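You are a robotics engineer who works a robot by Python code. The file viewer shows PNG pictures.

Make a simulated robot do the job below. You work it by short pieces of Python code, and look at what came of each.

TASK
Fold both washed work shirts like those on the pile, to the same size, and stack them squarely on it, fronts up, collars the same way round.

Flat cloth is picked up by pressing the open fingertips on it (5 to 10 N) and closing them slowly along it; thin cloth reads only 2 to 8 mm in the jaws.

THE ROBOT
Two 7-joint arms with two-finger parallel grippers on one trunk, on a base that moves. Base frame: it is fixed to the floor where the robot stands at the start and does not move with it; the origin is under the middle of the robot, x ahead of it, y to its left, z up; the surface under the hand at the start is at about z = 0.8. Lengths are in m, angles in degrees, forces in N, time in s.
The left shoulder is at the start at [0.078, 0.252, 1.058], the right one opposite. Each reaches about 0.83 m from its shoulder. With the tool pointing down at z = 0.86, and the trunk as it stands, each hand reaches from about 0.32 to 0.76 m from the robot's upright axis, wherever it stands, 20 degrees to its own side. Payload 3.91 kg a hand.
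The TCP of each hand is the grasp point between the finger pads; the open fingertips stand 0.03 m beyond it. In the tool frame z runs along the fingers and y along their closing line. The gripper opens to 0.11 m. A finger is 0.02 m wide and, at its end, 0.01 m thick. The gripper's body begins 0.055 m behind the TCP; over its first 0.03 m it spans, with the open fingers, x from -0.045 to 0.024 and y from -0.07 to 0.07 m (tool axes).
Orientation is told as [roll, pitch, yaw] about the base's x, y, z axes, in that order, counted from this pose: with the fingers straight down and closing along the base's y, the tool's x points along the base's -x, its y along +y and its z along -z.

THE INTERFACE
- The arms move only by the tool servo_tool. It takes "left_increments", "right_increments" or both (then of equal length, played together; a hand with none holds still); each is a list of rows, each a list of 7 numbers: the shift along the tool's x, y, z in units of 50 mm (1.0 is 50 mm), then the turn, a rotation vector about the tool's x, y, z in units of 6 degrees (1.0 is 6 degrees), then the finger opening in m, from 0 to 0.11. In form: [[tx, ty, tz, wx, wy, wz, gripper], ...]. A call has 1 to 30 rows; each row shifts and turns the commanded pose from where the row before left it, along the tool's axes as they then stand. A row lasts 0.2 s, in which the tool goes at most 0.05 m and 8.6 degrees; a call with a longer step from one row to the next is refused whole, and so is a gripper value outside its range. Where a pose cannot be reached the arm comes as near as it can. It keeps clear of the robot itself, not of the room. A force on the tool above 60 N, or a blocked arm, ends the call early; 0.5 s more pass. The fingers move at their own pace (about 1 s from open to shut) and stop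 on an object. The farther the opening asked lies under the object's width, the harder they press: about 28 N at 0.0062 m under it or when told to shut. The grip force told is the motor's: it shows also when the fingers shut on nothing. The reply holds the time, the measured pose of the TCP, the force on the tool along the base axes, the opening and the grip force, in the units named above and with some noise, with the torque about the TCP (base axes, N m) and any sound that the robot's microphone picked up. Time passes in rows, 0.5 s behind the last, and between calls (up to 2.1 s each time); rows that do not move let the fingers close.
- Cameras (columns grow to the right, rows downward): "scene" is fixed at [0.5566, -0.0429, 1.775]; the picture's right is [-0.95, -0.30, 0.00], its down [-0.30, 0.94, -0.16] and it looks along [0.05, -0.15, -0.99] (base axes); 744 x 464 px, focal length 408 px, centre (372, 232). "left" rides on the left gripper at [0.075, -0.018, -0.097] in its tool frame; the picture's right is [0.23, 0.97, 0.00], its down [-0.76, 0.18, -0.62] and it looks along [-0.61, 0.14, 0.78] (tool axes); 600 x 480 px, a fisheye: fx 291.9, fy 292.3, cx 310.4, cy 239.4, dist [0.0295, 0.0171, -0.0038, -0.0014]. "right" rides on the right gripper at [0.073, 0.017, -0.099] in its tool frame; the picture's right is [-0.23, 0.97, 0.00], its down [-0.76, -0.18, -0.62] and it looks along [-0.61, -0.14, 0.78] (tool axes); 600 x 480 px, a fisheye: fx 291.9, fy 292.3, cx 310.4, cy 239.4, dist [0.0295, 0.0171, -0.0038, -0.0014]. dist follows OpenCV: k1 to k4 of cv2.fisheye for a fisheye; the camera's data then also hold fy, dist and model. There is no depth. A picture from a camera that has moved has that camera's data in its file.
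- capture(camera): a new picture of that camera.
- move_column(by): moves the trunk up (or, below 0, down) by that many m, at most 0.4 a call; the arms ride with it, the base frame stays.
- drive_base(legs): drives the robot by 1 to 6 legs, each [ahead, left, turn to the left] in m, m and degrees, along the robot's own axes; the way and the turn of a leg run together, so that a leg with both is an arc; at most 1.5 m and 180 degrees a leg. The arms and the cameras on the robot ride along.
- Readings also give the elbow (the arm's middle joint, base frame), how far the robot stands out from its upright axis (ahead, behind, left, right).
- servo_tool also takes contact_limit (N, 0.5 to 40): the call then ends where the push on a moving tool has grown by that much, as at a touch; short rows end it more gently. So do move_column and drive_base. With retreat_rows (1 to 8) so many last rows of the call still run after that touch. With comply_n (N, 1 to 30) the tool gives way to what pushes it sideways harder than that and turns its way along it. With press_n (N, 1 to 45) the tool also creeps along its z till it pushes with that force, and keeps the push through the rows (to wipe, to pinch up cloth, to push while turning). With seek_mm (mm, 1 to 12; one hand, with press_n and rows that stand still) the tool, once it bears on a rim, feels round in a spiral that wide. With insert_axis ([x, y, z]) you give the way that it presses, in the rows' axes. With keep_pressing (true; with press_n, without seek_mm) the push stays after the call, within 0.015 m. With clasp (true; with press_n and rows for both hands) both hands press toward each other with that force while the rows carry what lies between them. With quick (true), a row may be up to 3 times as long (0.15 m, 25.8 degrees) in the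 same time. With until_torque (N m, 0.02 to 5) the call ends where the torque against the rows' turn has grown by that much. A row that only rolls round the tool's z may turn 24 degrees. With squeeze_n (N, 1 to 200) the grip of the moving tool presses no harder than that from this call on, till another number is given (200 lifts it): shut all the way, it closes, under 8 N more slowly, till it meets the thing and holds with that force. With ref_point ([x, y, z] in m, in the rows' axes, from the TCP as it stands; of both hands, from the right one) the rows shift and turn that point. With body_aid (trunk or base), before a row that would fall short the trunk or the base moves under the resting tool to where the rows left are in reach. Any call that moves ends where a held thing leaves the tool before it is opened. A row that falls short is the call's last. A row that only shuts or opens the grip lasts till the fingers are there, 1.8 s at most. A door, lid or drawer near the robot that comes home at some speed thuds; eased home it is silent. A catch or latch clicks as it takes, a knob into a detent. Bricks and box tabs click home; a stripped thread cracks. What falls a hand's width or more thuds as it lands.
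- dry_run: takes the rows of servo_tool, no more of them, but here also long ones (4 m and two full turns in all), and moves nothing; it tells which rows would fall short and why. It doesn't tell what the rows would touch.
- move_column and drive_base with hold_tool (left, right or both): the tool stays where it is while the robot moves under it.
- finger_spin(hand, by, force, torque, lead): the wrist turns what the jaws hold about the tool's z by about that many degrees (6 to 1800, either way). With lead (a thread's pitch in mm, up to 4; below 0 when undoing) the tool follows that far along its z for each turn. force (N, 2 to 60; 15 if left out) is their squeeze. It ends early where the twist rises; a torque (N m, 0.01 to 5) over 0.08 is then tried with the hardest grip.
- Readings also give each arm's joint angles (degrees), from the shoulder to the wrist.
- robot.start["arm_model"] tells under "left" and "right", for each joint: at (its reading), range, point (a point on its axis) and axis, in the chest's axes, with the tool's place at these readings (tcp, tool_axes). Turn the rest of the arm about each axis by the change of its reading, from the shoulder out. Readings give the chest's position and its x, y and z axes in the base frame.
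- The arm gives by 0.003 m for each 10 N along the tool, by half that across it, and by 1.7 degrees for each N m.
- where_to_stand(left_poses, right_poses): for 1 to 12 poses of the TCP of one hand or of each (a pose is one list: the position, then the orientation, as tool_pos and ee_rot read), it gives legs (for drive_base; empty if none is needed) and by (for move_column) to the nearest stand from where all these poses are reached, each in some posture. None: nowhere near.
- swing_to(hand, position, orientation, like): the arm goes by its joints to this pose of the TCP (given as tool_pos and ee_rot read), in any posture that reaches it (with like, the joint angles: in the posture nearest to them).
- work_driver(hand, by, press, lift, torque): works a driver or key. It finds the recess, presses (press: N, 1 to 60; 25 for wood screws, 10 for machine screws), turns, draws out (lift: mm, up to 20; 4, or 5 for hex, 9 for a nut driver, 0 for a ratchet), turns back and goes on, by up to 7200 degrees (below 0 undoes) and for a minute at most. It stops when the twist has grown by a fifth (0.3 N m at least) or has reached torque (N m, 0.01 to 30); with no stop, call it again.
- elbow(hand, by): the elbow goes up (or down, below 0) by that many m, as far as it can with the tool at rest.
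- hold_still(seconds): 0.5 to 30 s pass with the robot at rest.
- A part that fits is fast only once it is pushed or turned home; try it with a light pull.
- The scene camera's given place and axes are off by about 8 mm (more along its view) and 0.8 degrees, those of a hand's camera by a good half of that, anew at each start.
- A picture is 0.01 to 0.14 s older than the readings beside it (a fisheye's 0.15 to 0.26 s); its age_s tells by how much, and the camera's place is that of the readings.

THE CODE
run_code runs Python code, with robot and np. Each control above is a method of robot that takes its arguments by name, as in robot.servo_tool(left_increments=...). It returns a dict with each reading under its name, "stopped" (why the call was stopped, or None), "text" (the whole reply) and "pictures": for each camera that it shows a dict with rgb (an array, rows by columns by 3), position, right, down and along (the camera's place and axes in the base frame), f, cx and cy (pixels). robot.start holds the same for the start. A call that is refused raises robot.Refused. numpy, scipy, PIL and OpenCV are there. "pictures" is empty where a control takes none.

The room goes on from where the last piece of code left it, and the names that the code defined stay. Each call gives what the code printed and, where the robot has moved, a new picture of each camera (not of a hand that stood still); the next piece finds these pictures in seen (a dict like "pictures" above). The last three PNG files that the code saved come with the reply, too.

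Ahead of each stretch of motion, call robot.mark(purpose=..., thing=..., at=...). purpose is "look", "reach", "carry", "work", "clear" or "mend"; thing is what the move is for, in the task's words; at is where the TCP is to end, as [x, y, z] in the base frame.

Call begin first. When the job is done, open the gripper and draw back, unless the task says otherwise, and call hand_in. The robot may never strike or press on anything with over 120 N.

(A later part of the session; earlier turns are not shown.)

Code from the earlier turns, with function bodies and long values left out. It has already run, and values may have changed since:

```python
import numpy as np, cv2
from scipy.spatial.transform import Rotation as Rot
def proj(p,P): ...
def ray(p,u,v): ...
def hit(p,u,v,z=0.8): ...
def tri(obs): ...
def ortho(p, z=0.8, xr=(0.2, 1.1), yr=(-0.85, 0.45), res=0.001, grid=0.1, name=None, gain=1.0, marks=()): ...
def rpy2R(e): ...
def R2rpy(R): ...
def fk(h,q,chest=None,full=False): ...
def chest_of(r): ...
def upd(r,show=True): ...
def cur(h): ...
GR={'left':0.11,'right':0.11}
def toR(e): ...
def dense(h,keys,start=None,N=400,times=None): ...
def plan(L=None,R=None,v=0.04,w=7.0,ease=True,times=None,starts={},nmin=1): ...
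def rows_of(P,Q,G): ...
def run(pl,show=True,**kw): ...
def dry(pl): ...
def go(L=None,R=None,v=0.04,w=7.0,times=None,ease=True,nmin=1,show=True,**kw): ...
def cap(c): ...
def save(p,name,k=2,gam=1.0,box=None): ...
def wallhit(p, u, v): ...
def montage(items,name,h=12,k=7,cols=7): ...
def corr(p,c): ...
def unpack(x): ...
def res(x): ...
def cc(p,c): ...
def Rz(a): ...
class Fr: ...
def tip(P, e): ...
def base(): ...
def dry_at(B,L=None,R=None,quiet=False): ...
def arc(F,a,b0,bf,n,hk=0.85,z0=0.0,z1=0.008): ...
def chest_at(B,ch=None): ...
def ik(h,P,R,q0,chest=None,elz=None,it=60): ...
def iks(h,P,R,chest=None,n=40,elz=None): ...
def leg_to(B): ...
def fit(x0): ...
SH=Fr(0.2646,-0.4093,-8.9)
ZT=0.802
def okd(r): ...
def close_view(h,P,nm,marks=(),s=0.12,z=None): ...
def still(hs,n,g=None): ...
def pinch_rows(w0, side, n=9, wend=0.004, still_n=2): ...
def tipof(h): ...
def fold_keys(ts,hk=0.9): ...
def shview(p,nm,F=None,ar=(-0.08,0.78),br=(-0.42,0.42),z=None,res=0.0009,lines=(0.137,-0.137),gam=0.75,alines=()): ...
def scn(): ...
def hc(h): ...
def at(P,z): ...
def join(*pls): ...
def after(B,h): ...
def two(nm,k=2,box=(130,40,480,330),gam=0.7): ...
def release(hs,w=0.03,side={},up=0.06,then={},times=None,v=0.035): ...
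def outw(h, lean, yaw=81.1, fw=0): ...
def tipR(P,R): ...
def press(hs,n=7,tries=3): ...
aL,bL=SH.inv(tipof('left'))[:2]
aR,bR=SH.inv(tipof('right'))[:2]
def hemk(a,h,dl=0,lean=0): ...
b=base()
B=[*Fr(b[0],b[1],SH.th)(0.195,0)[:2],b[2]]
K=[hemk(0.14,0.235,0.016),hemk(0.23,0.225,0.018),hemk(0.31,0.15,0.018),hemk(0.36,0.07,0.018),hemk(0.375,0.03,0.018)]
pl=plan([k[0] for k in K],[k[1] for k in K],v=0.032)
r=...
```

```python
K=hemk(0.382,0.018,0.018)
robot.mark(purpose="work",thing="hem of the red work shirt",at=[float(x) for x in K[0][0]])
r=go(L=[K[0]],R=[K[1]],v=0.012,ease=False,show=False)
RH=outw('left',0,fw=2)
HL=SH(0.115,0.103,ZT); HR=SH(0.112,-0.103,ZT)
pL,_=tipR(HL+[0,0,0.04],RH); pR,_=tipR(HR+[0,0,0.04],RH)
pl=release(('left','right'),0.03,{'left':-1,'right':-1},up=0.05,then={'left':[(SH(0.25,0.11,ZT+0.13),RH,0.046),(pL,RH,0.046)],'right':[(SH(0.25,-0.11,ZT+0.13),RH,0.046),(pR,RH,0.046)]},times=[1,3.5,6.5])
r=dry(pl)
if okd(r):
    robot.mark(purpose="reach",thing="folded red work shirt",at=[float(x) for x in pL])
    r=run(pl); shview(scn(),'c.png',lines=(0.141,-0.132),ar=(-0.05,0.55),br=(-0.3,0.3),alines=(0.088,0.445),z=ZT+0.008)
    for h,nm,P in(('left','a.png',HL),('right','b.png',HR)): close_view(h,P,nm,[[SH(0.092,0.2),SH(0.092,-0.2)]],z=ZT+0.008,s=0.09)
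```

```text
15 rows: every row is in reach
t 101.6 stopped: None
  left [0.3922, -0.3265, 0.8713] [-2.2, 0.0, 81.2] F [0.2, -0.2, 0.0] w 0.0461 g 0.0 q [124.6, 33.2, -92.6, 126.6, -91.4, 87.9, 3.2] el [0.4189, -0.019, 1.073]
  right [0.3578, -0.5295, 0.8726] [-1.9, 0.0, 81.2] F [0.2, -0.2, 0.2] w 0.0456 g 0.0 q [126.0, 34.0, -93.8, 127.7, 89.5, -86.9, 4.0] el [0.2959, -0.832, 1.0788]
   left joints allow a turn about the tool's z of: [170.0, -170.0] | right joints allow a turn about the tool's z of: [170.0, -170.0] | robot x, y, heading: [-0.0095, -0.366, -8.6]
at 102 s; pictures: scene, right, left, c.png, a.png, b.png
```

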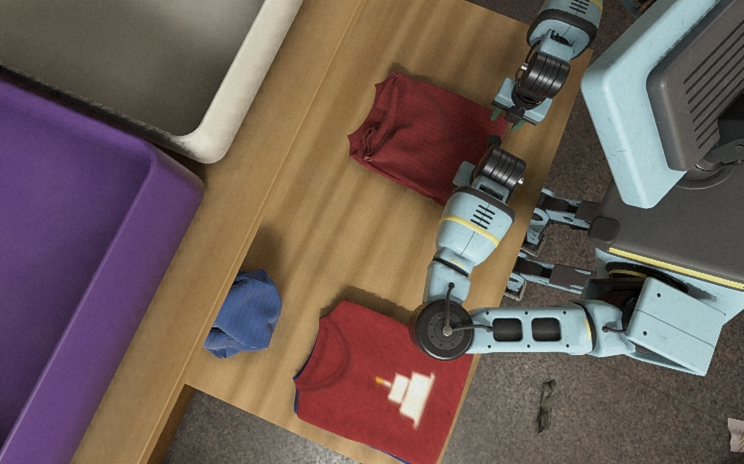

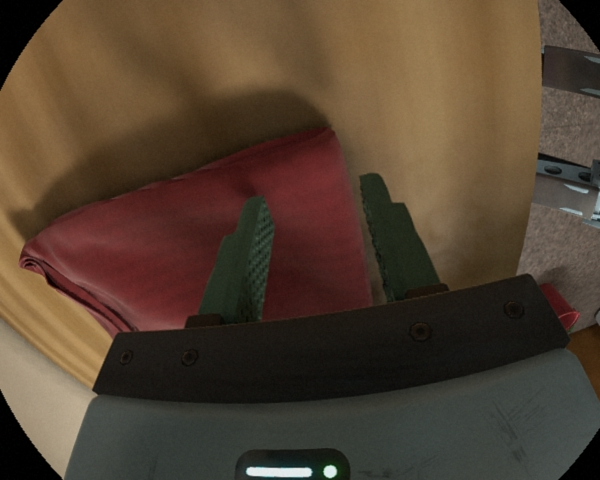

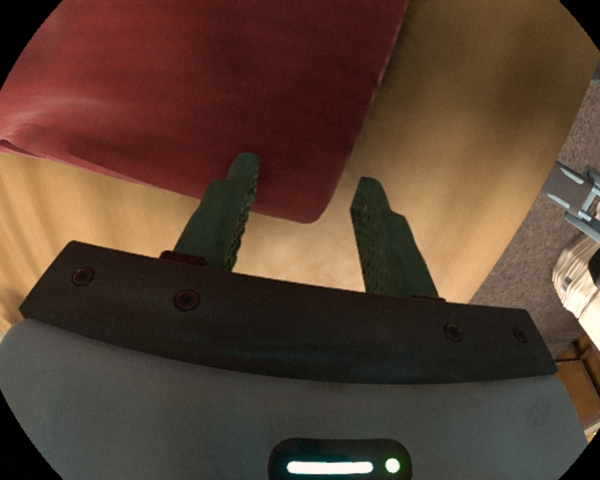

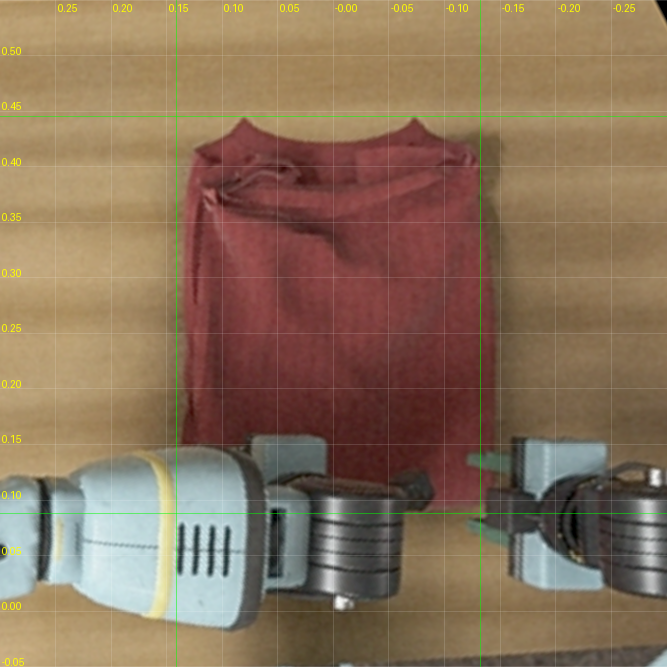

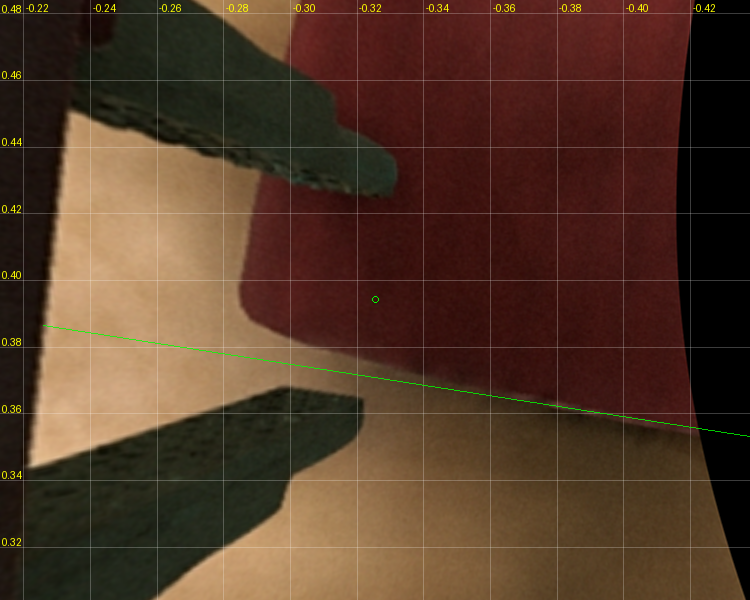

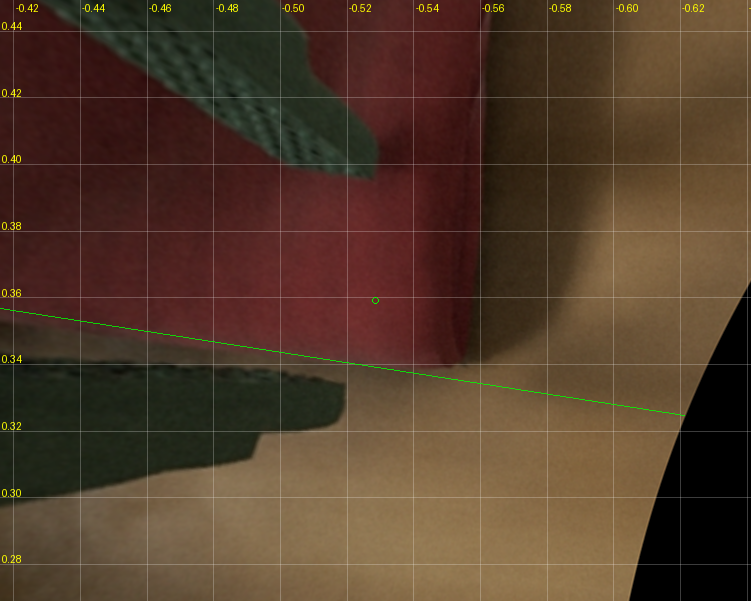

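```python
HL=SH(0.116,0.11,ZT); HR=SH(0.112,-0.105,ZT)
pL,_=tipR(HL+[0,0,0.011],RH); pR,_=tipR(HR+[0,0,0.011],RH)
robot.mark(purpose="reach",thing="folded red work shirt",at=[float(x) for x in pL])
r=go(L=[(pL,RH)],R=[(pR,RH)],v=0.01,ease=False,contact_limit=5,show=False)
r=press(('left','right'),8)
two('b.png')
r=upd(robot.servo_tool(left_increments=pinch_rows(0.046,-1,n=8,wend=0.011),right_increments=pinch_rows(0.046,-1,n=8,wend=0.011),press_n=8)); GR.update(left=0,right=0)
two('a.png')
```

```text
t 104.5 stopped: None
  left [0.3953, -0.3181, 0.8372] [-2.4, 0.0, 81.2] F [-0.3, -0.2, 4.6] w 0.0461 g 0.1 q [120.9, 34.7, -95.4, 126.7, -97.0, 85.8, 2.1] el [0.416, -0.0109, 1.0521]
  right [0.3582, -0.5299, 0.8396] [-2.1, -0.1, 81.2] F [-0.3, 0.0, 5.4] w 0.0456 g 0.1 q [122.3, 33.9, -96.4, 127.3, 84.0, -84.9, 4.1] el [0.2961, -0.8311, 1.059]
   left joints allow a turn about the tool's z of: [170.0, -170.0] | right joints allow a turn about the tool's z of: [170.0, -170.0] | robot x, y, heading: [-0.0095, -0.366, -8.6]
t 107.3 stopped: None
  left [0.4122, -0.3219, 0.8372] [-1.9, 0.2, 81.0] F [-2.6, -1.1, 8.6] w 0.009 g 14.6 q [120.6, 34.3, -94.9, 123.0, -96.2, 85.6, -1.5] el [0.4171, -0.0131, 1.0509]
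  right [0.3748, -0.5315, 0.8401] [-1.9, 0.2, 81.3] F [-1.8, 1.2, 7.4] w 0.0078 g 12.1 q [122.1, 33.4, -96.1, 123.8, 84.6, -85.2, 1.0] el [0.2982, -0.829, 1.0579]
   left joints allow a turn about the tool's z of: [170.0, -170.0] | right joints allow a turn about the tool's z of: [170.0, -170.0] | robot x, y, heading: [-0.0095, -0.366, -8.6]
at 108 s; pictures: scene, right, left, b.png, a.png
```

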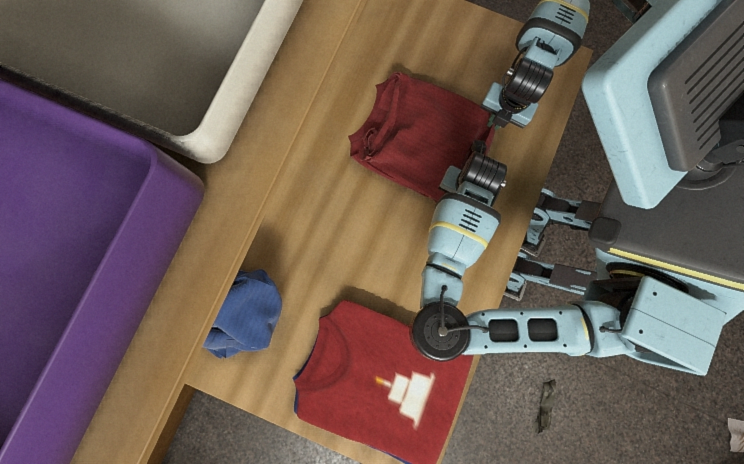

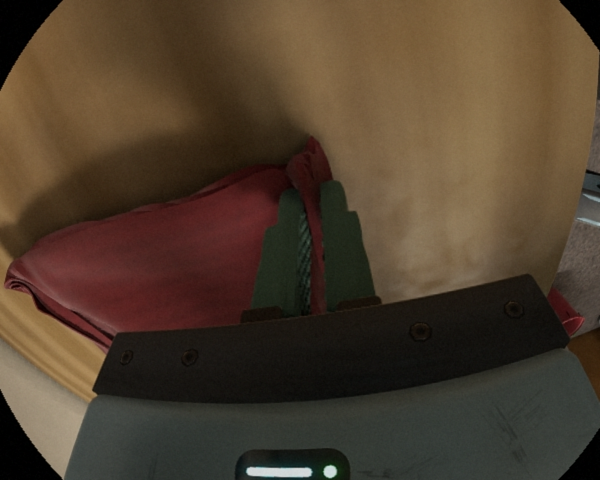

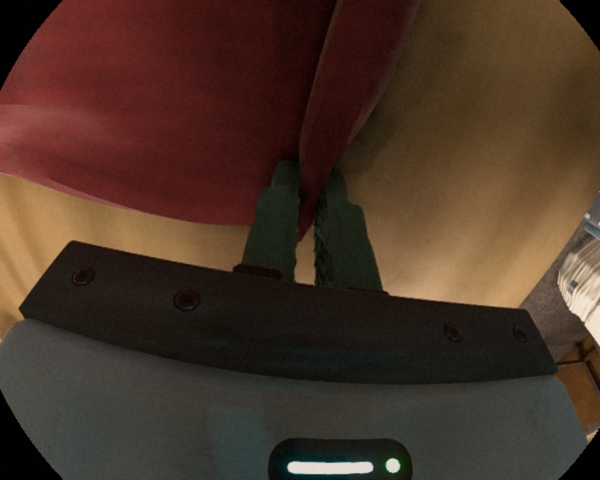

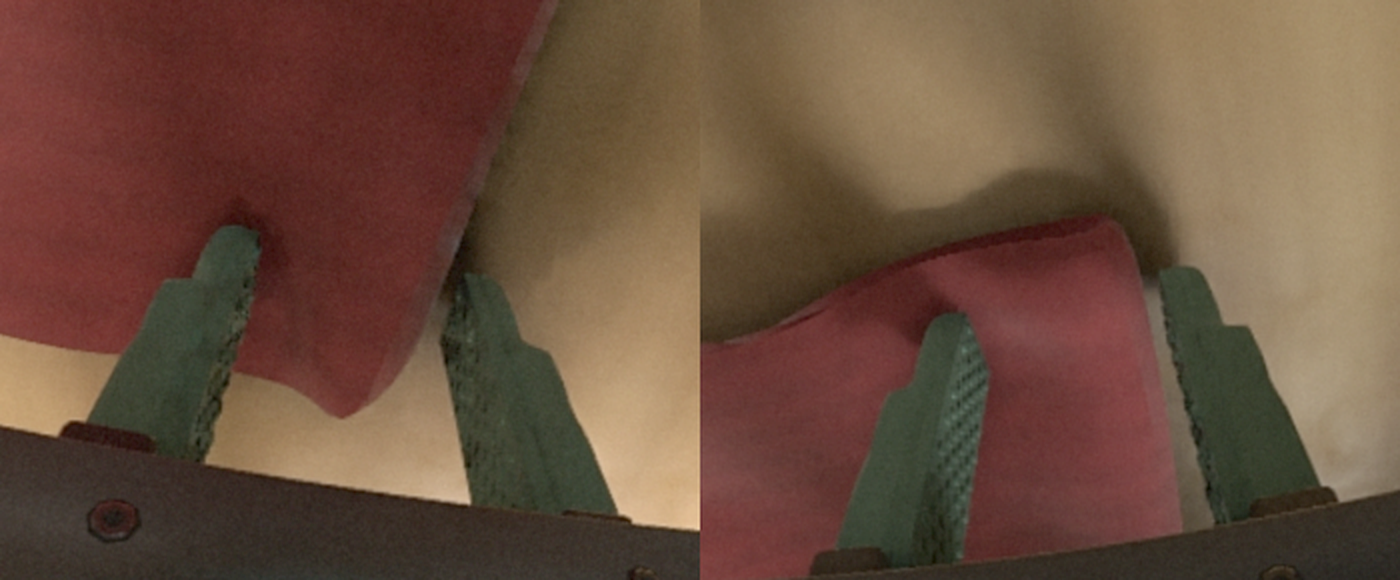

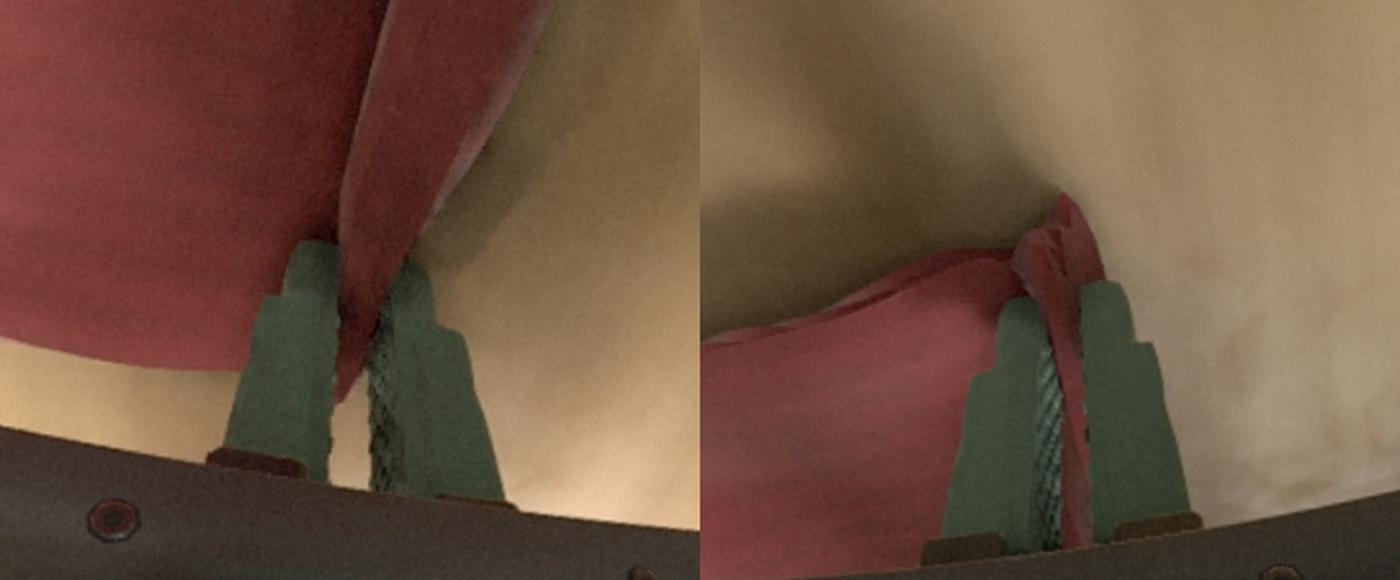

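```python
tl,tr=tipof('left'),tipof('right'); HW=np.linalg.norm((tl-tr)[:2])/2; c0=(tl+tr)/2; print(c0,HW,np.degrees(np.arctan2(*(tl-tr)[1::-1])))
def hold(cx,cy,h,d,hw=None,lean=0,out=0,dz=(0,0),g=None):
    # d: direction from right to left hand; lean>0: wrists toward d+90 (the robot's side when d=90); out: wrists outward
    hw=HW if hw is None else hw; F=Fr(cx,cy,d-90); K=[]
    for s,z in zip((1,-1),dz):
        Rr=F.R@Rot.from_euler('xy',[-s*out,-lean],degrees=True).as_matrix()@rpy2R([0,0,90])
        k=tipR(F(0,s*hw,ZT+h+z),Rr); K.append(k if g is None else k+(g,))
    return K
def pk(K,**kw): return plan([k[0] for k in K],[k[1] for k in K],**kw)
K=[hold(c0[0],c0[1],0.04,80),hold(0.42,-0.43,0.14,78),hold(0.47,-0.43,0.23,62),hold(0.485,-0.42,0.25,35),hold(0.475,-0.39,0.22,10),hold(0.465,-0.36,0.17,-4)]
pl=pk(K,v=0.03,w=6); r=dry(pl)
# second half, from a stand 0.25 m to the left
B2=[0.0,-0.12,0]
K2=[hold(0.465,-0.11,0.1,176),hold(0.465,-0.11,0.01,176),hold(0.465,-0.12,0.15,172),hold(0.50,-0.15,0.26,150),hold(0.53,-0.15,0.35,120,lean=10),hold(0.53,-0.13,0.39,90,lean=25)]
r=dry_at(B2,[k[0] for k in K2],[k[1] for k in K2])
```

```text
[ 0.39446671 -0.42695644  0.80863177] 0.10645268636103394 79.8830138374397
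22 rows: every row is in reach
[0.0, -0.12, 0] left hand would fall short: row 5, 6 (row 5: the arm would meet the robot's body; short by 0.076 m and 21.0 degrees; another posture of the arm reaches the last pose; with body_aid the robot looks for a place from which the rows are in reach)
at 110 s; pictures: scene
```

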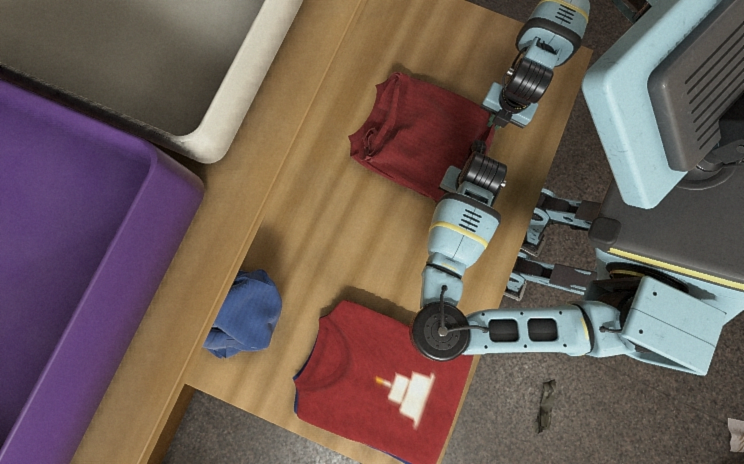

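```python
robot.mark(purpose="carry",thing="folded red work shirt",at=[float(x) for x in K[-1][0][0]])
r=run(pl)
```

```text
t 115.0 stopped: None
  left [0.5726, -0.3663, 0.999] [0.0, 0.0, -4.2] F [-0.3, -0.1, -0.4] w 0.0078 g 12.0 q [134.8, 18.9, -86.2, 76.6, -80.3, 100.2, -116.7] el [0.43, -0.0991, 1.1299]
  right [0.3601, -0.3545, 0.9994] [0.4, 0.2, -4.2] F [0.2, 0.1, -0.1] w 0.007 g 10.2 q [150.7, 3.1, -93.4, 102.4, 117.5, -82.3, 92.4] el [0.3241, -0.661, 1.2151]
   left joints allow a turn about the tool's z of: [50.0, -310.0] | right joints allow a turn about the tool's z of: [90.0, -270.0] | robot x, y, heading: [-0.0095, -0.366, -8.6]
at 115 s; pictures: scene, right, left
```

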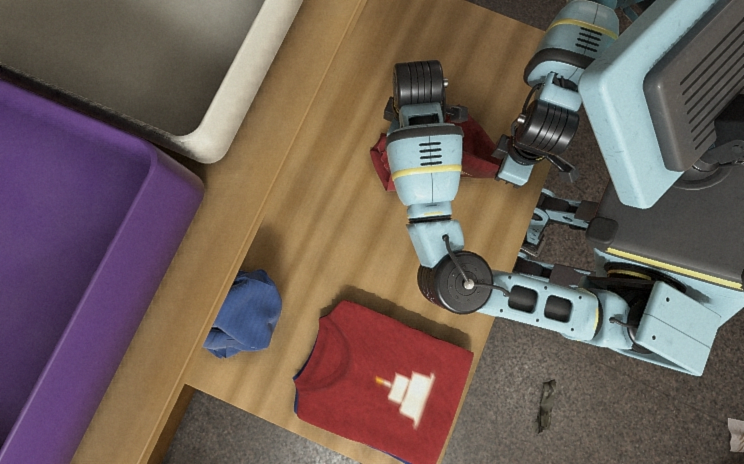

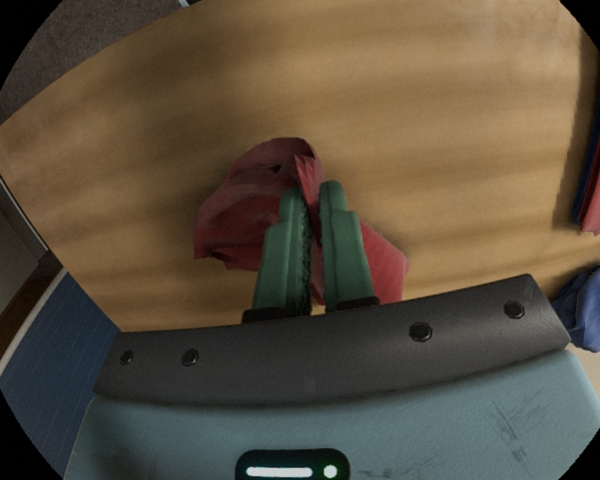

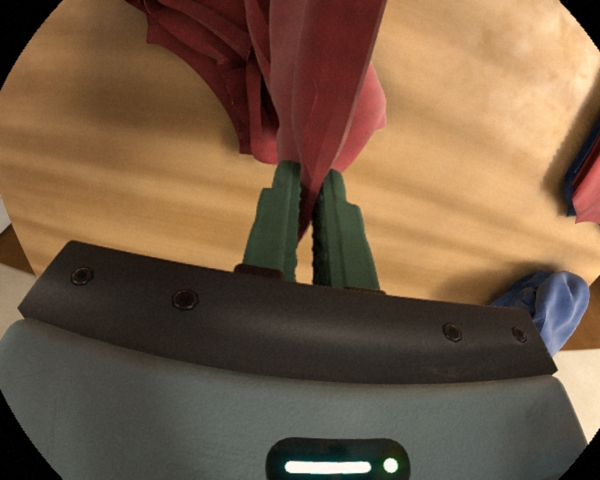

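```python
b=base(); B=[b[0]+0.01,b[1]+0.22,b[2]]
robot.mark(purpose="carry",thing="folded red work shirt",at=after(B,'left'))
r=upd(robot.drive_base(legs=[leg_to(B)]))
tl,tr=tipof('left'),tipof('right'); c=(tl+tr)/2; print(c)
shview(scn(),'a.png',F=Fr(0,0,0),ar=(0.2,0.8),br=(-0.65,0.1),lines=())
```

```text
t 118.5 stopped: None
  left [0.5822, -0.1477, 0.9986] [0.0, 0.0, -4.2] F [-0.1, -0.5, -0.4] w 0.0078 g 11.8 q [134.8, 18.7, -86.2, 76.5, -80.3, 100.2, -116.6] el [0.4401, 0.1199, 1.1289]
  right [0.3699, -0.1353, 0.9993] [0.4, 0.2, -4.2] F [0.6, -0.1, -0.2] w 0.007 g 10.1 q [150.7, 3.1, -93.4, 102.4, 117.5, -82.3, 92.3] el [0.3331, -0.442, 1.2148]
   robot x, y, heading: [-0.0008, -0.1475, -8.5]
[ 0.47600545 -0.14139173  0.968933  ]
at 119 s; pictures: scene, right, left, a.png
```

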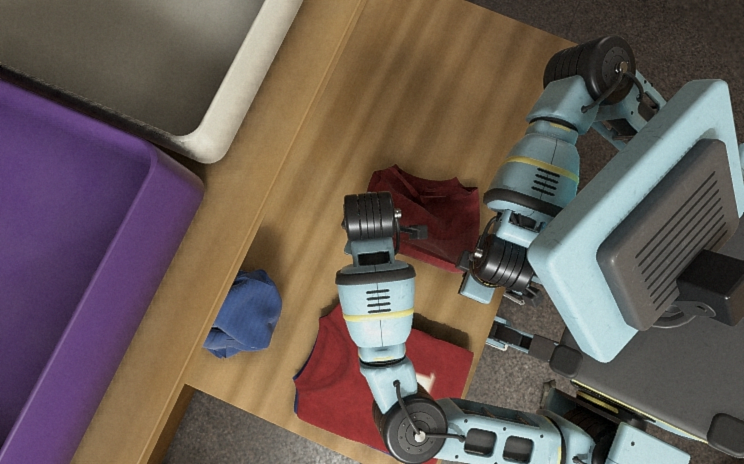

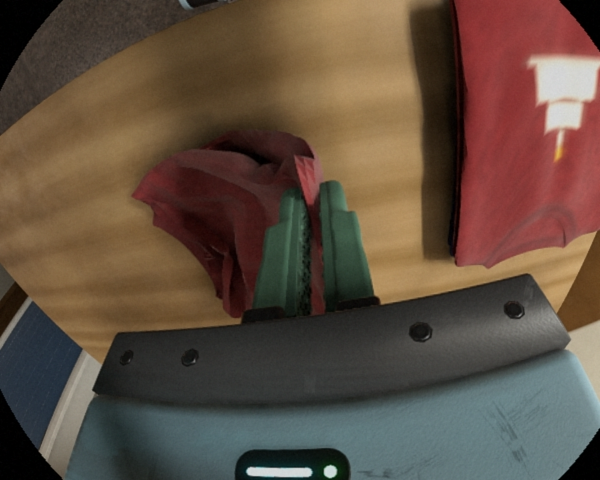

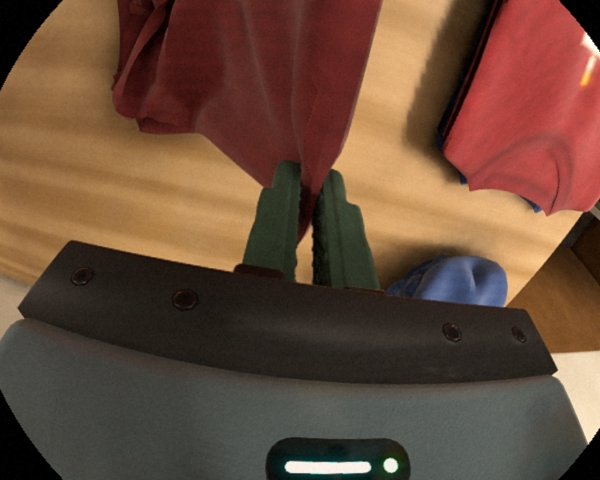

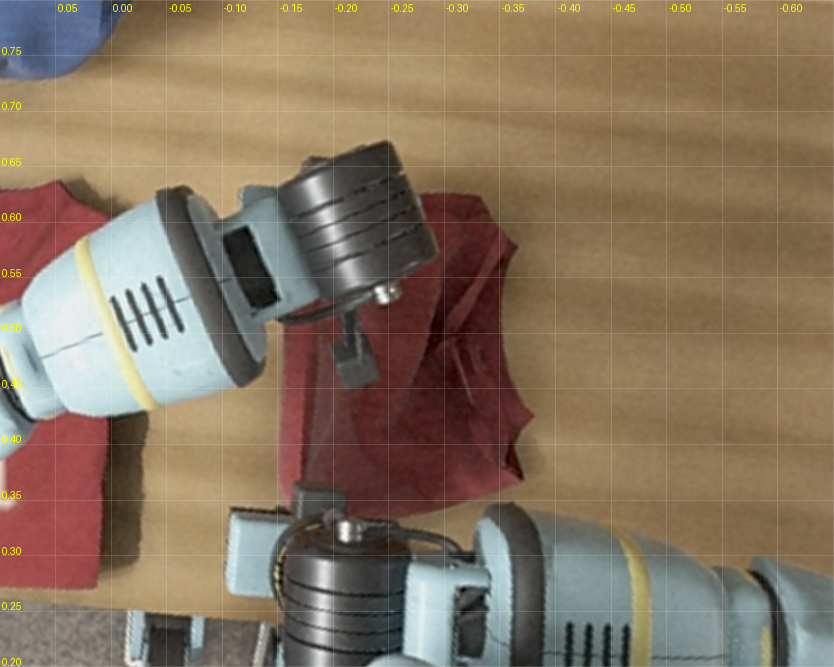

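```python
K=[hold(0.48,-0.118,0.10,-6),hold(0.482,-0.108,0.04,-7),hold(0.482,-0.108,0.013,-7)]
pl=pk(K,v=0.03); r=dry(pl)
if okd(r):
    robot.mark(purpose="carry",thing="folded red work shirt",at=[float(x) for x in K[-1][0][0]])
    r=run(pl)
    # swap: hands pass each other, left by the left side, right by the right side
    def yawR(y): return rpy2R([0,0,y])
    Lt=[([0.55,0.0,0.96],yawR(45),0.046),([0.46,0.03,0.97],yawR(100),0.046),([0.385,-0.04,0.94],yawR(155),0.046),(SH(0,0,0)*0+[0.377,-0.078,0.885],yawR(173),0.046)]
    Rt=[([0.40,-0.22,0.96],yawR(45),0.046),([0.49,-0.26,0.97],yawR(100),0.046),([0.575,-0.17,0.94],yawR(155),0.046),([0.59,-0.104,0.885],yawR(173),0.046)]
    pl=release(('left','right'),0.04,{'left':1,'right':1},up=0.06,then={'left':Lt,'right':Rt},times=[1,3,5,7,8.3])
    print(len(pl['left'][0])); sub={h:tuple(a[np.r_[0:len(a):2,len(a)-1]] for a in pl[h]) for h in pl}; r=dry(sub)
```

```text
7 rows: every row is in reach
t 120.6 stopped: None
  left [0.5871, -0.1199, 0.8472] [-0.1, 0.0, -6.8] F [-1.2, 0.2, 5.0] w 0.0078 g 12.0 q [121.3, 24.6, -91.7, 83.6, -90.8, 87.6, -119.2] el [0.4429, 0.1529, 1.0499]
  right [0.3767, -0.0941, 0.847] [0.0, -0.2, -7.0] F [2.5, -0.1, 6.2] w 0.0071 g 9.6 q [139.1, -7.6, -107.5, 99.0, 104.0, -68.7, 100.0] el [0.362, -0.384, 1.1419]
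   left joints allow a turn about the tool's z of: [50.0, -290.0] | right joints allow a turn about the tool's z of: [70.0, -270.0] | robot x, y, heading: [-0.0008, -0.1472, -8.5]
33
17 rows: right hand would fall short: row 16, 17 (row 16: the arm would meet the robot's body; short by 0.036 m and 7.0 degrees; no clear posture reaches the last pose from here; it does with the base 0.071 m ahead and 0.071 to the left; with body_aid the robot looks for a place from which the rows are in reach)
at 121 s; pictures: scene, right, left
```

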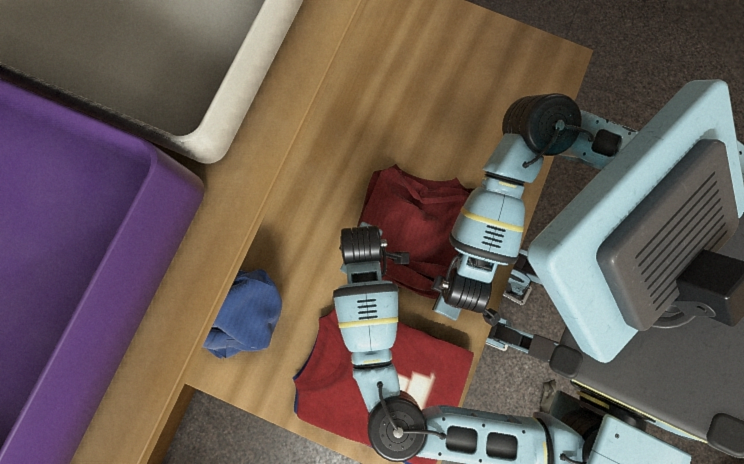

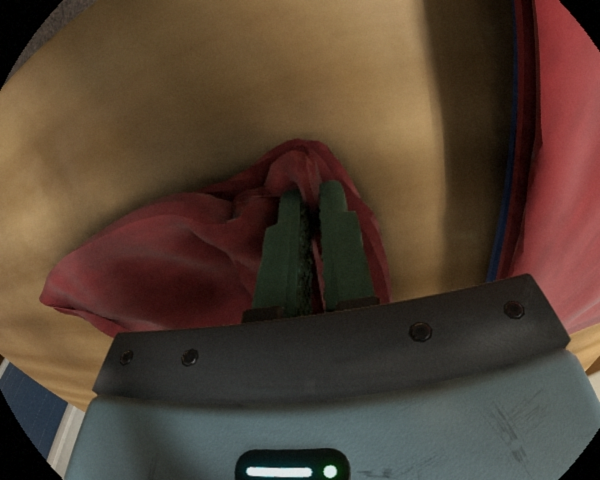

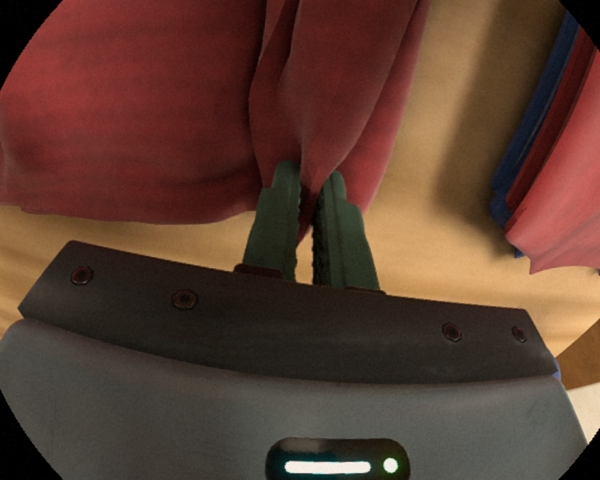

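```python
K=[hold(0.482,-0.095,0.04,-5),hold(0.482,-0.07,0.03,-3),hold(0.482,-0.07,0.016,-3)]
pl=pk(K,v=0.025); r=dry(pl)
if okd(r):
    robot.mark(purpose="mend",thing="folded red work shirt",at=[float(x) for x in K[-1][0][0]])
    r=run(pl)
```

```text
5 rows: every row is in reach
t 125.4 stopped: None
  left [0.5887, -0.076, 0.8471] [0.0, -0.1, -3.2] F [-0.2, -0.4, 1.3] w 0.0078 g 11.6 q [122.1, 31.3, -92.5, 88.2, -90.4, 87.1, -117.8] el [0.4331, 0.191, 1.0519]
  right [0.376, -0.065, 0.8467] [-0.2, 0.2, -2.9] F [0.7, -0.7, 1.8] w 0.007 g 10.1 q [135.3, -11.6, -103.8, 93.6, 102.2, -73.4, 96.2] el [0.3649, -0.3613, 1.1199]
   left joints allow a turn about the tool's z of: [50.0, -290.0] | right joints allow a turn about the tool's z of: [10.0, -270.0] | robot x, y, heading: [-0.0008, -0.1472, -8.5]
at 126 s; pictures: scene, right, left
```

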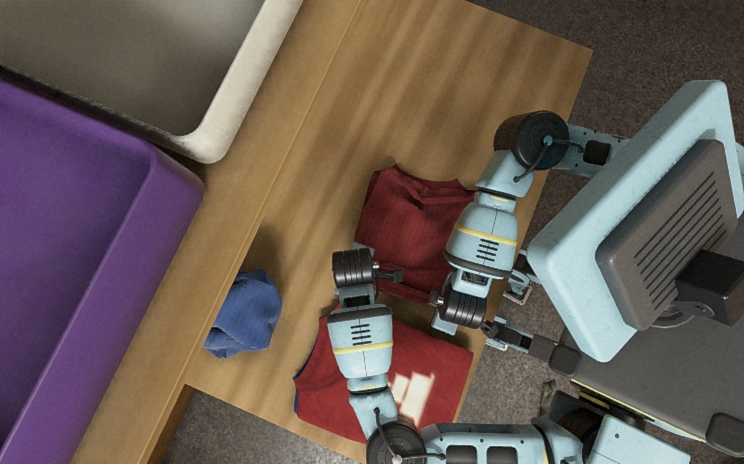

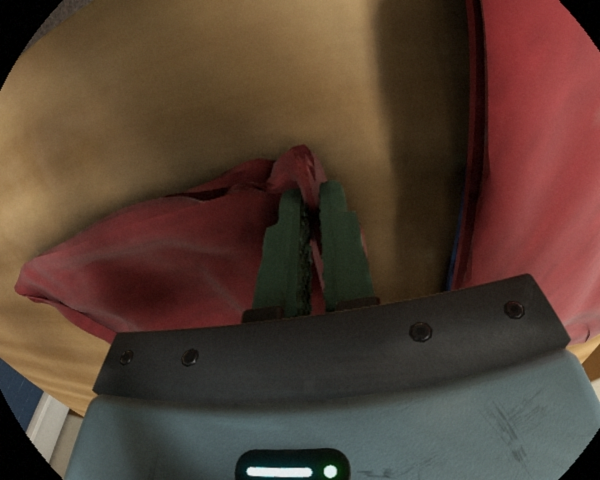

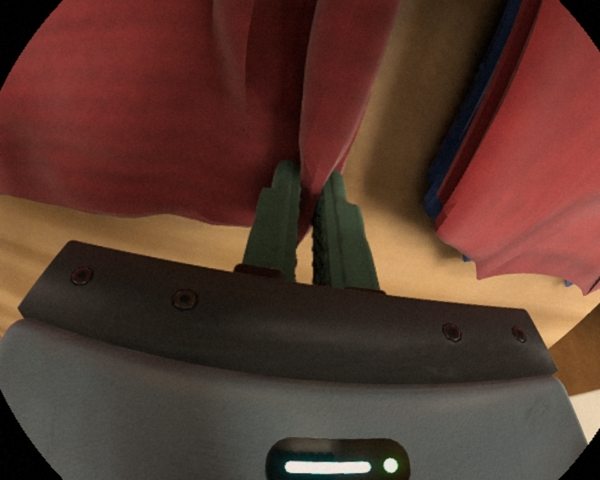

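```python
Lt=[([0.54,0.02,0.97],yawR(45),0.046),([0.46,0.02,0.97],yawR(85),0.046)]
Rt=[([0.41,-0.18,0.97],yawR(45),0.046),([0.50,-0.25,0.97],yawR(85),0.046)]
pl=release(('left','right'),0.036,{'left':1,'right':1},up=0.06,then={'left':Lt,'right':Rt},times=[1,3,5])
r=dry(pl)
B2=[0.0,-0.05,5]
K2=[hold(0.482,-0.05,0.1,177),hold(0.482,-0.05,0.01,177),hold(0.485,-0.09,0.12,175),hold(0.51,-0.13,0.22,160),hold(0.54,-0.13,0.30,135,lean=8),hold(0.55,-0.08,0.36,110,lean=20),hold(0.55,-0.02,0.38,95,lean=30)]
r2=dry_at(B2,[k[0] for k in K2],[k[1] for k in K2])
if okd(r):
    robot.mark(purpose="clear",thing="folded red work shirt",at=[0.46,0.02,0.97])
    r=run(pl)
```

```text
19 rows: every row is in reach
[0.0, -0.05, 5] left hand would fall short: row 1, 6, 7 (row 1: the arm would meet the other arm; short by 0.193 m and 113.0 degrees; another posture of the arm reaches the last pose; with body_aid the robot looks for a place from which the rows are in reach)
right hand would fall short: row 1, 7 (row 1: the arm would meet the other arm; short by 0.205 m and 110.0 degrees; another posture of the arm reaches the last pose; with body_
t 133.2 stopped: None
  left [0.4603, 0.0196, 0.9692] [0.2, -0.1, 85.1] F [0.2, -0.3, 0.3] w 0.0449 g 0.0 q [136.9, 54.3, -89.3, 121.2, -75.9, 96.4, -18.6] el [0.36, 0.3082, 1.1191]
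  right [0.4992, -0.2507, 0.9685] [0.4, -0.2, 84.8] F [0.4, 0.1, 0.0] w 0.047 g 0.1 q [127.5, 15.3, -80.5, 89.6, 95.5, -100.8, -18.1] el [0.354, -0.5161, 1.0982]
   left joints allow a turn about the tool's z of: [150.0, -190.0] | right joints allow a turn about the tool's z of: [190.0, -150.0] | robot x, y, heading: [-0.0008, -0.1472, -8.5]
at 133 s; pictures: scene, right, left
```

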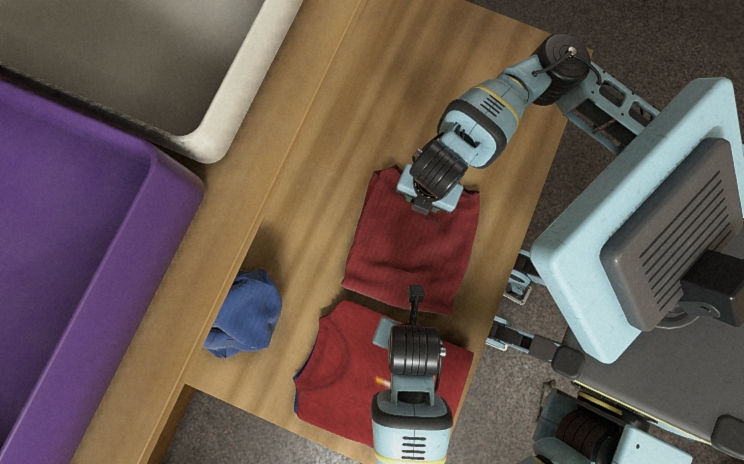

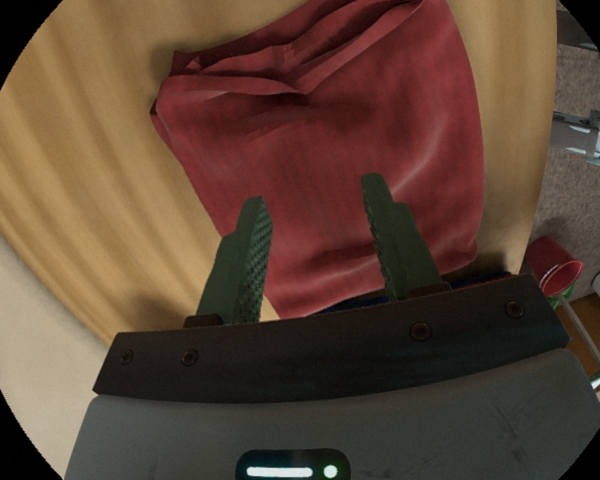

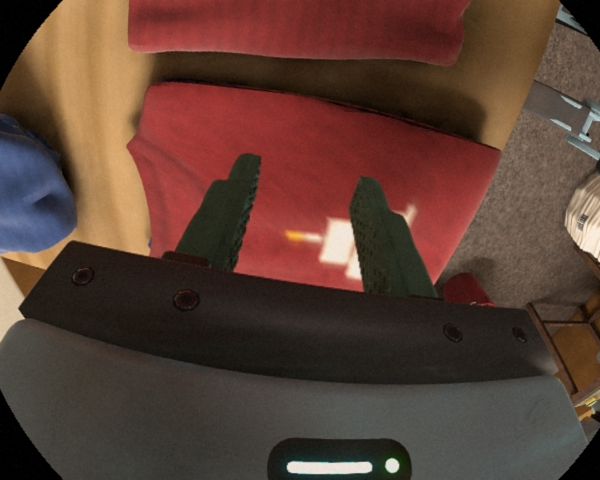

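```python
def dk(B,K): 
    r=dry_at(B,[k[0] for k in K],[k[1] for k in K],quiet=True); print(B,[l[:150] for l in r['text'].split('\n')]); return r
B2=[0.0,-0.05,5]
for tail in ([hold(0.54,-0.13,0.30,135),hold(0.55,-0.08,0.36,110),hold(0.55,-0.02,0.38,95),hold(0.55,-0.02,0.38,95,lean=15),hold(0.60,-0.02,0.38,95,lean=30)],
             [hold(0.54,-0.13,0.30,135,out=10),hold(0.55,-0.08,0.36,110,out=15),hold(0.57,-0.02,0.38,95,out=20,lean=15),hold(0.60,-0.02,0.38,95,out=20,lean=30)]):
    dk(B2,[hold(0.482,-0.05,0.14,130),hold(0.482,-0.05,0.1,177),hold(0.482,-0.05,0.01,177),hold(0.485,-0.09,0.12,175),hold(0.51,-0.13,0.22,160)]+tail)
PF=Fr(0.282,0.145,-3.0)   # pile: origin at the middle of its near edge
def onpile(a,h,lean,out=0,b=0): 
    P=PF(a,b); return hold(P[0],P[1],h,PF.th+90,lean=lean,out=out)
for bx in(-0.08,-0.05):
    dk([bx,0.163,-3],[onpile(0.2,0.2,0),onpile(0.24,0.38,15),onpile(0.31,0.38,30),onpile(0.375,0.37,42),onpile(0.37,0.33,42),onpile(0.25,0.24,35),onpile(0.12,0.12,25),onpile(0.04,0.05,20),onpile(0.0,0.09,20)])
```

```text
[0.0, -0.05, 5] ['every row is in reach']
[0.0, -0.05, 5] ['every row is in reach']
[-0.08, 0.163, -3] ['every row is in reach']
[-0.05, 0.163, -3] ['left hand would fall short: row 9 (row 9: joint 4 at its end (1 is at the shoulder); short by 0.044 m and 0.0 degrees; the last pose is in reach with ', 'right hand would fall short: row 9 (row 9: joint 4 at its end (1 is at the shoulder); short by 0.044 m and 0.0 degrees; the last pose is in reach with']
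at 133 s; pictures: scene
```

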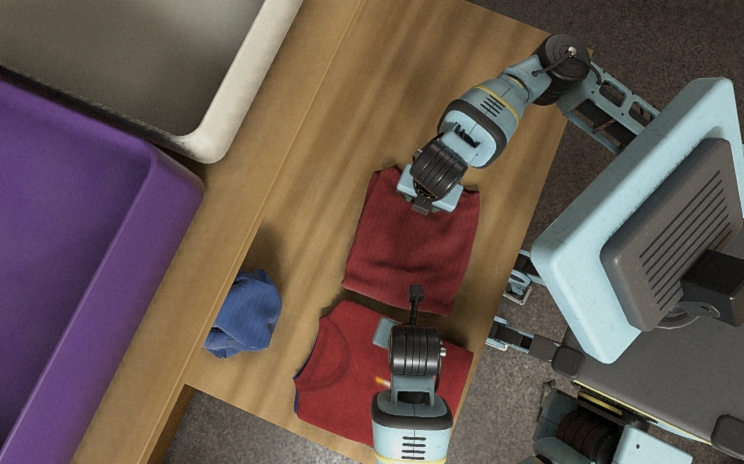

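```python
W0=Fr(0,0,0)
sc=scn(); shview(sc,'c.png',F=W0,ar=(0.25,0.75),br=(-0.45,0.15),lines=(),z=ZT+0.014,res=0.0007)
e1=hit(sc,343,288,ZT+0.014); e2=hit(sc,450,314,ZT+0.014); print(e1,e2)
robot.mark(purpose="reach",thing="folded red work shirt",at=after(B2,'left'))
r=upd(robot.drive_base(legs=[leg_to(B2)]))
cm=(e1+e2)/2; dd=np.degrees(np.arctan2(*(e2-e1)[1::-1])); print(cm,dd,np.linalg.norm(e1-e2))
cc0=cm+Rz(dd+90)@[0.021,0,0]*1.0; print(cc0)
```

```text
[ 0.60543696 -0.03507588  0.816     ] [ 0.34924657 -0.05393963  0.816     ]
t 135.1 stopped: None
  left [0.4104, 0.2177, 0.9695] [0.3, -0.1, 98.3] F [0.0, -0.4, 0.1] w 0.0449 g 0.1 q [136.9, 54.3, -89.3, 121.1, -75.8, 96.5, -18.9] el [0.2471, 0.4752, 1.119]
  right [0.5104, -0.0361, 0.9688] [0.3, -0.2, 98.0] F [0.3, 0.2, 0.1] w 0.047 g 0.0 q [127.5, 15.3, -80.5, 89.7, 95.5, -100.8, -17.8] el [0.4301, -0.329, 1.098]
   robot x, y, heading: [-0.0005, -0.055, 4.8]
[ 0.47734176 -0.04450775  0.816     ] -175.78881214458426 0.25688393685309036
[ 0.47888385 -0.06545106  0.816     ]
at 135 s; pictures: scene, right, left, c.png
```

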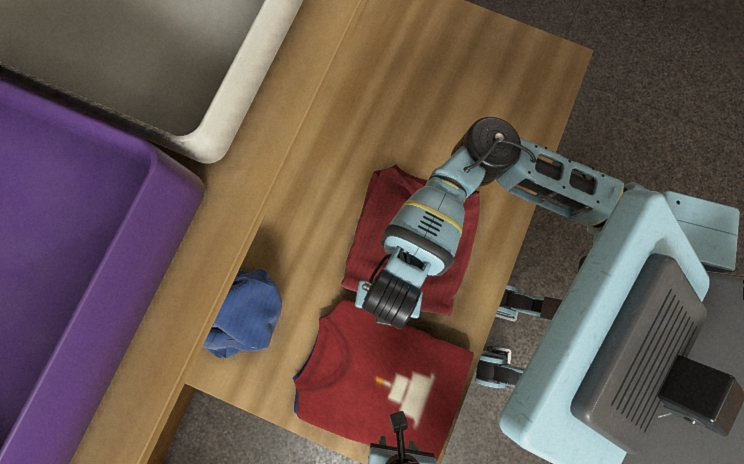

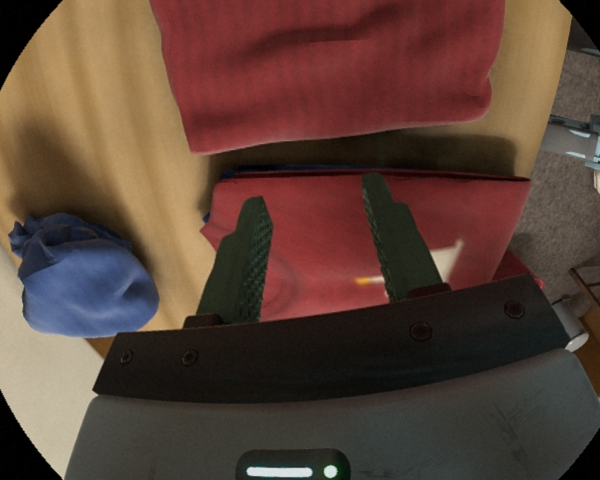

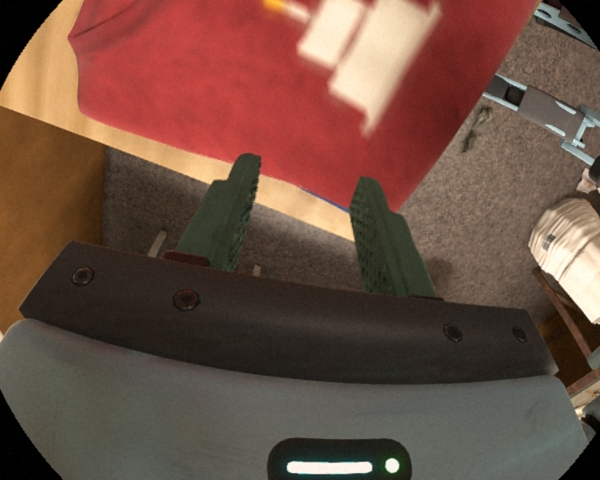

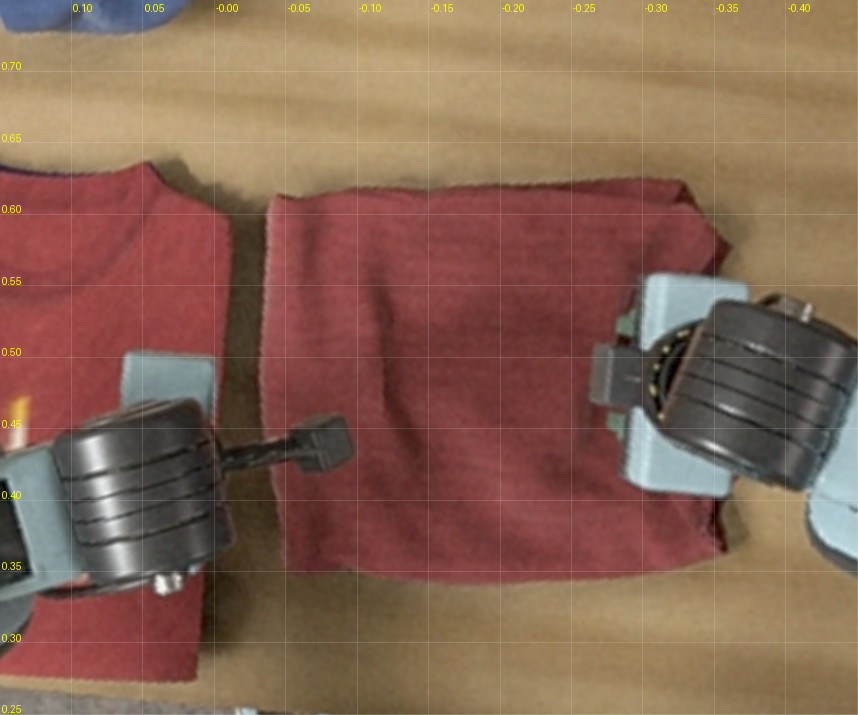

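```python
HW=0.106
Kh=hold(0.482,-0.0615,0.05,183,lean=-2,g=0.046)
pl=plan(L=[([0.37,0.06,0.955],yawR(150),0.046),Kh[0]],R=[([0.575,-0.07,0.955],yawR(150),0.046),Kh[1]],times=[1.5,2.5]); r=dry(pl)
if okd(r):
    robot.mark(purpose="reach",thing="folded red work shirt",at=[float(x) for x in Kh[0][0]])
    r=run(pl)
    for h,nm,k in(('left','a.png',Kh[0]),('right','b.png',Kh[1])): close_view(h,k[0],nm,[],z=ZT+0.012,s=0.09)
```

```text
14 rows: every row is in reach
t 138.3 stopped: None
  left [0.3766, -0.0667, 0.8819] [2.0, 0.0, -176.9] F [0.2, -0.2, 0.1] w 0.0449 g 0.0 q [135.2, 6.7, -100.0, 110.4, -81.0, 75.8, 99.9] el [0.3819, 0.242, 1.132]
  right [0.5881, -0.0546, 0.8819] [1.8, -0.1, -176.9] F [0.0, 0.0, 0.2] w 0.047 g 0.0 q [120.1, 13.1, -84.8, 73.9, 85.9, -95.6, -117.7] el [0.433, -0.315, 1.0529]
   left joints allow a turn about the tool's z of: [270.0, -90.0] | right joints allow a turn about the tool's z of: [290.0, -50.0] | robot x, y, heading: [-0.0005, -0.0548, 4.8]
at 138 s; pictures: scene, right, left, a.png, b.png
```

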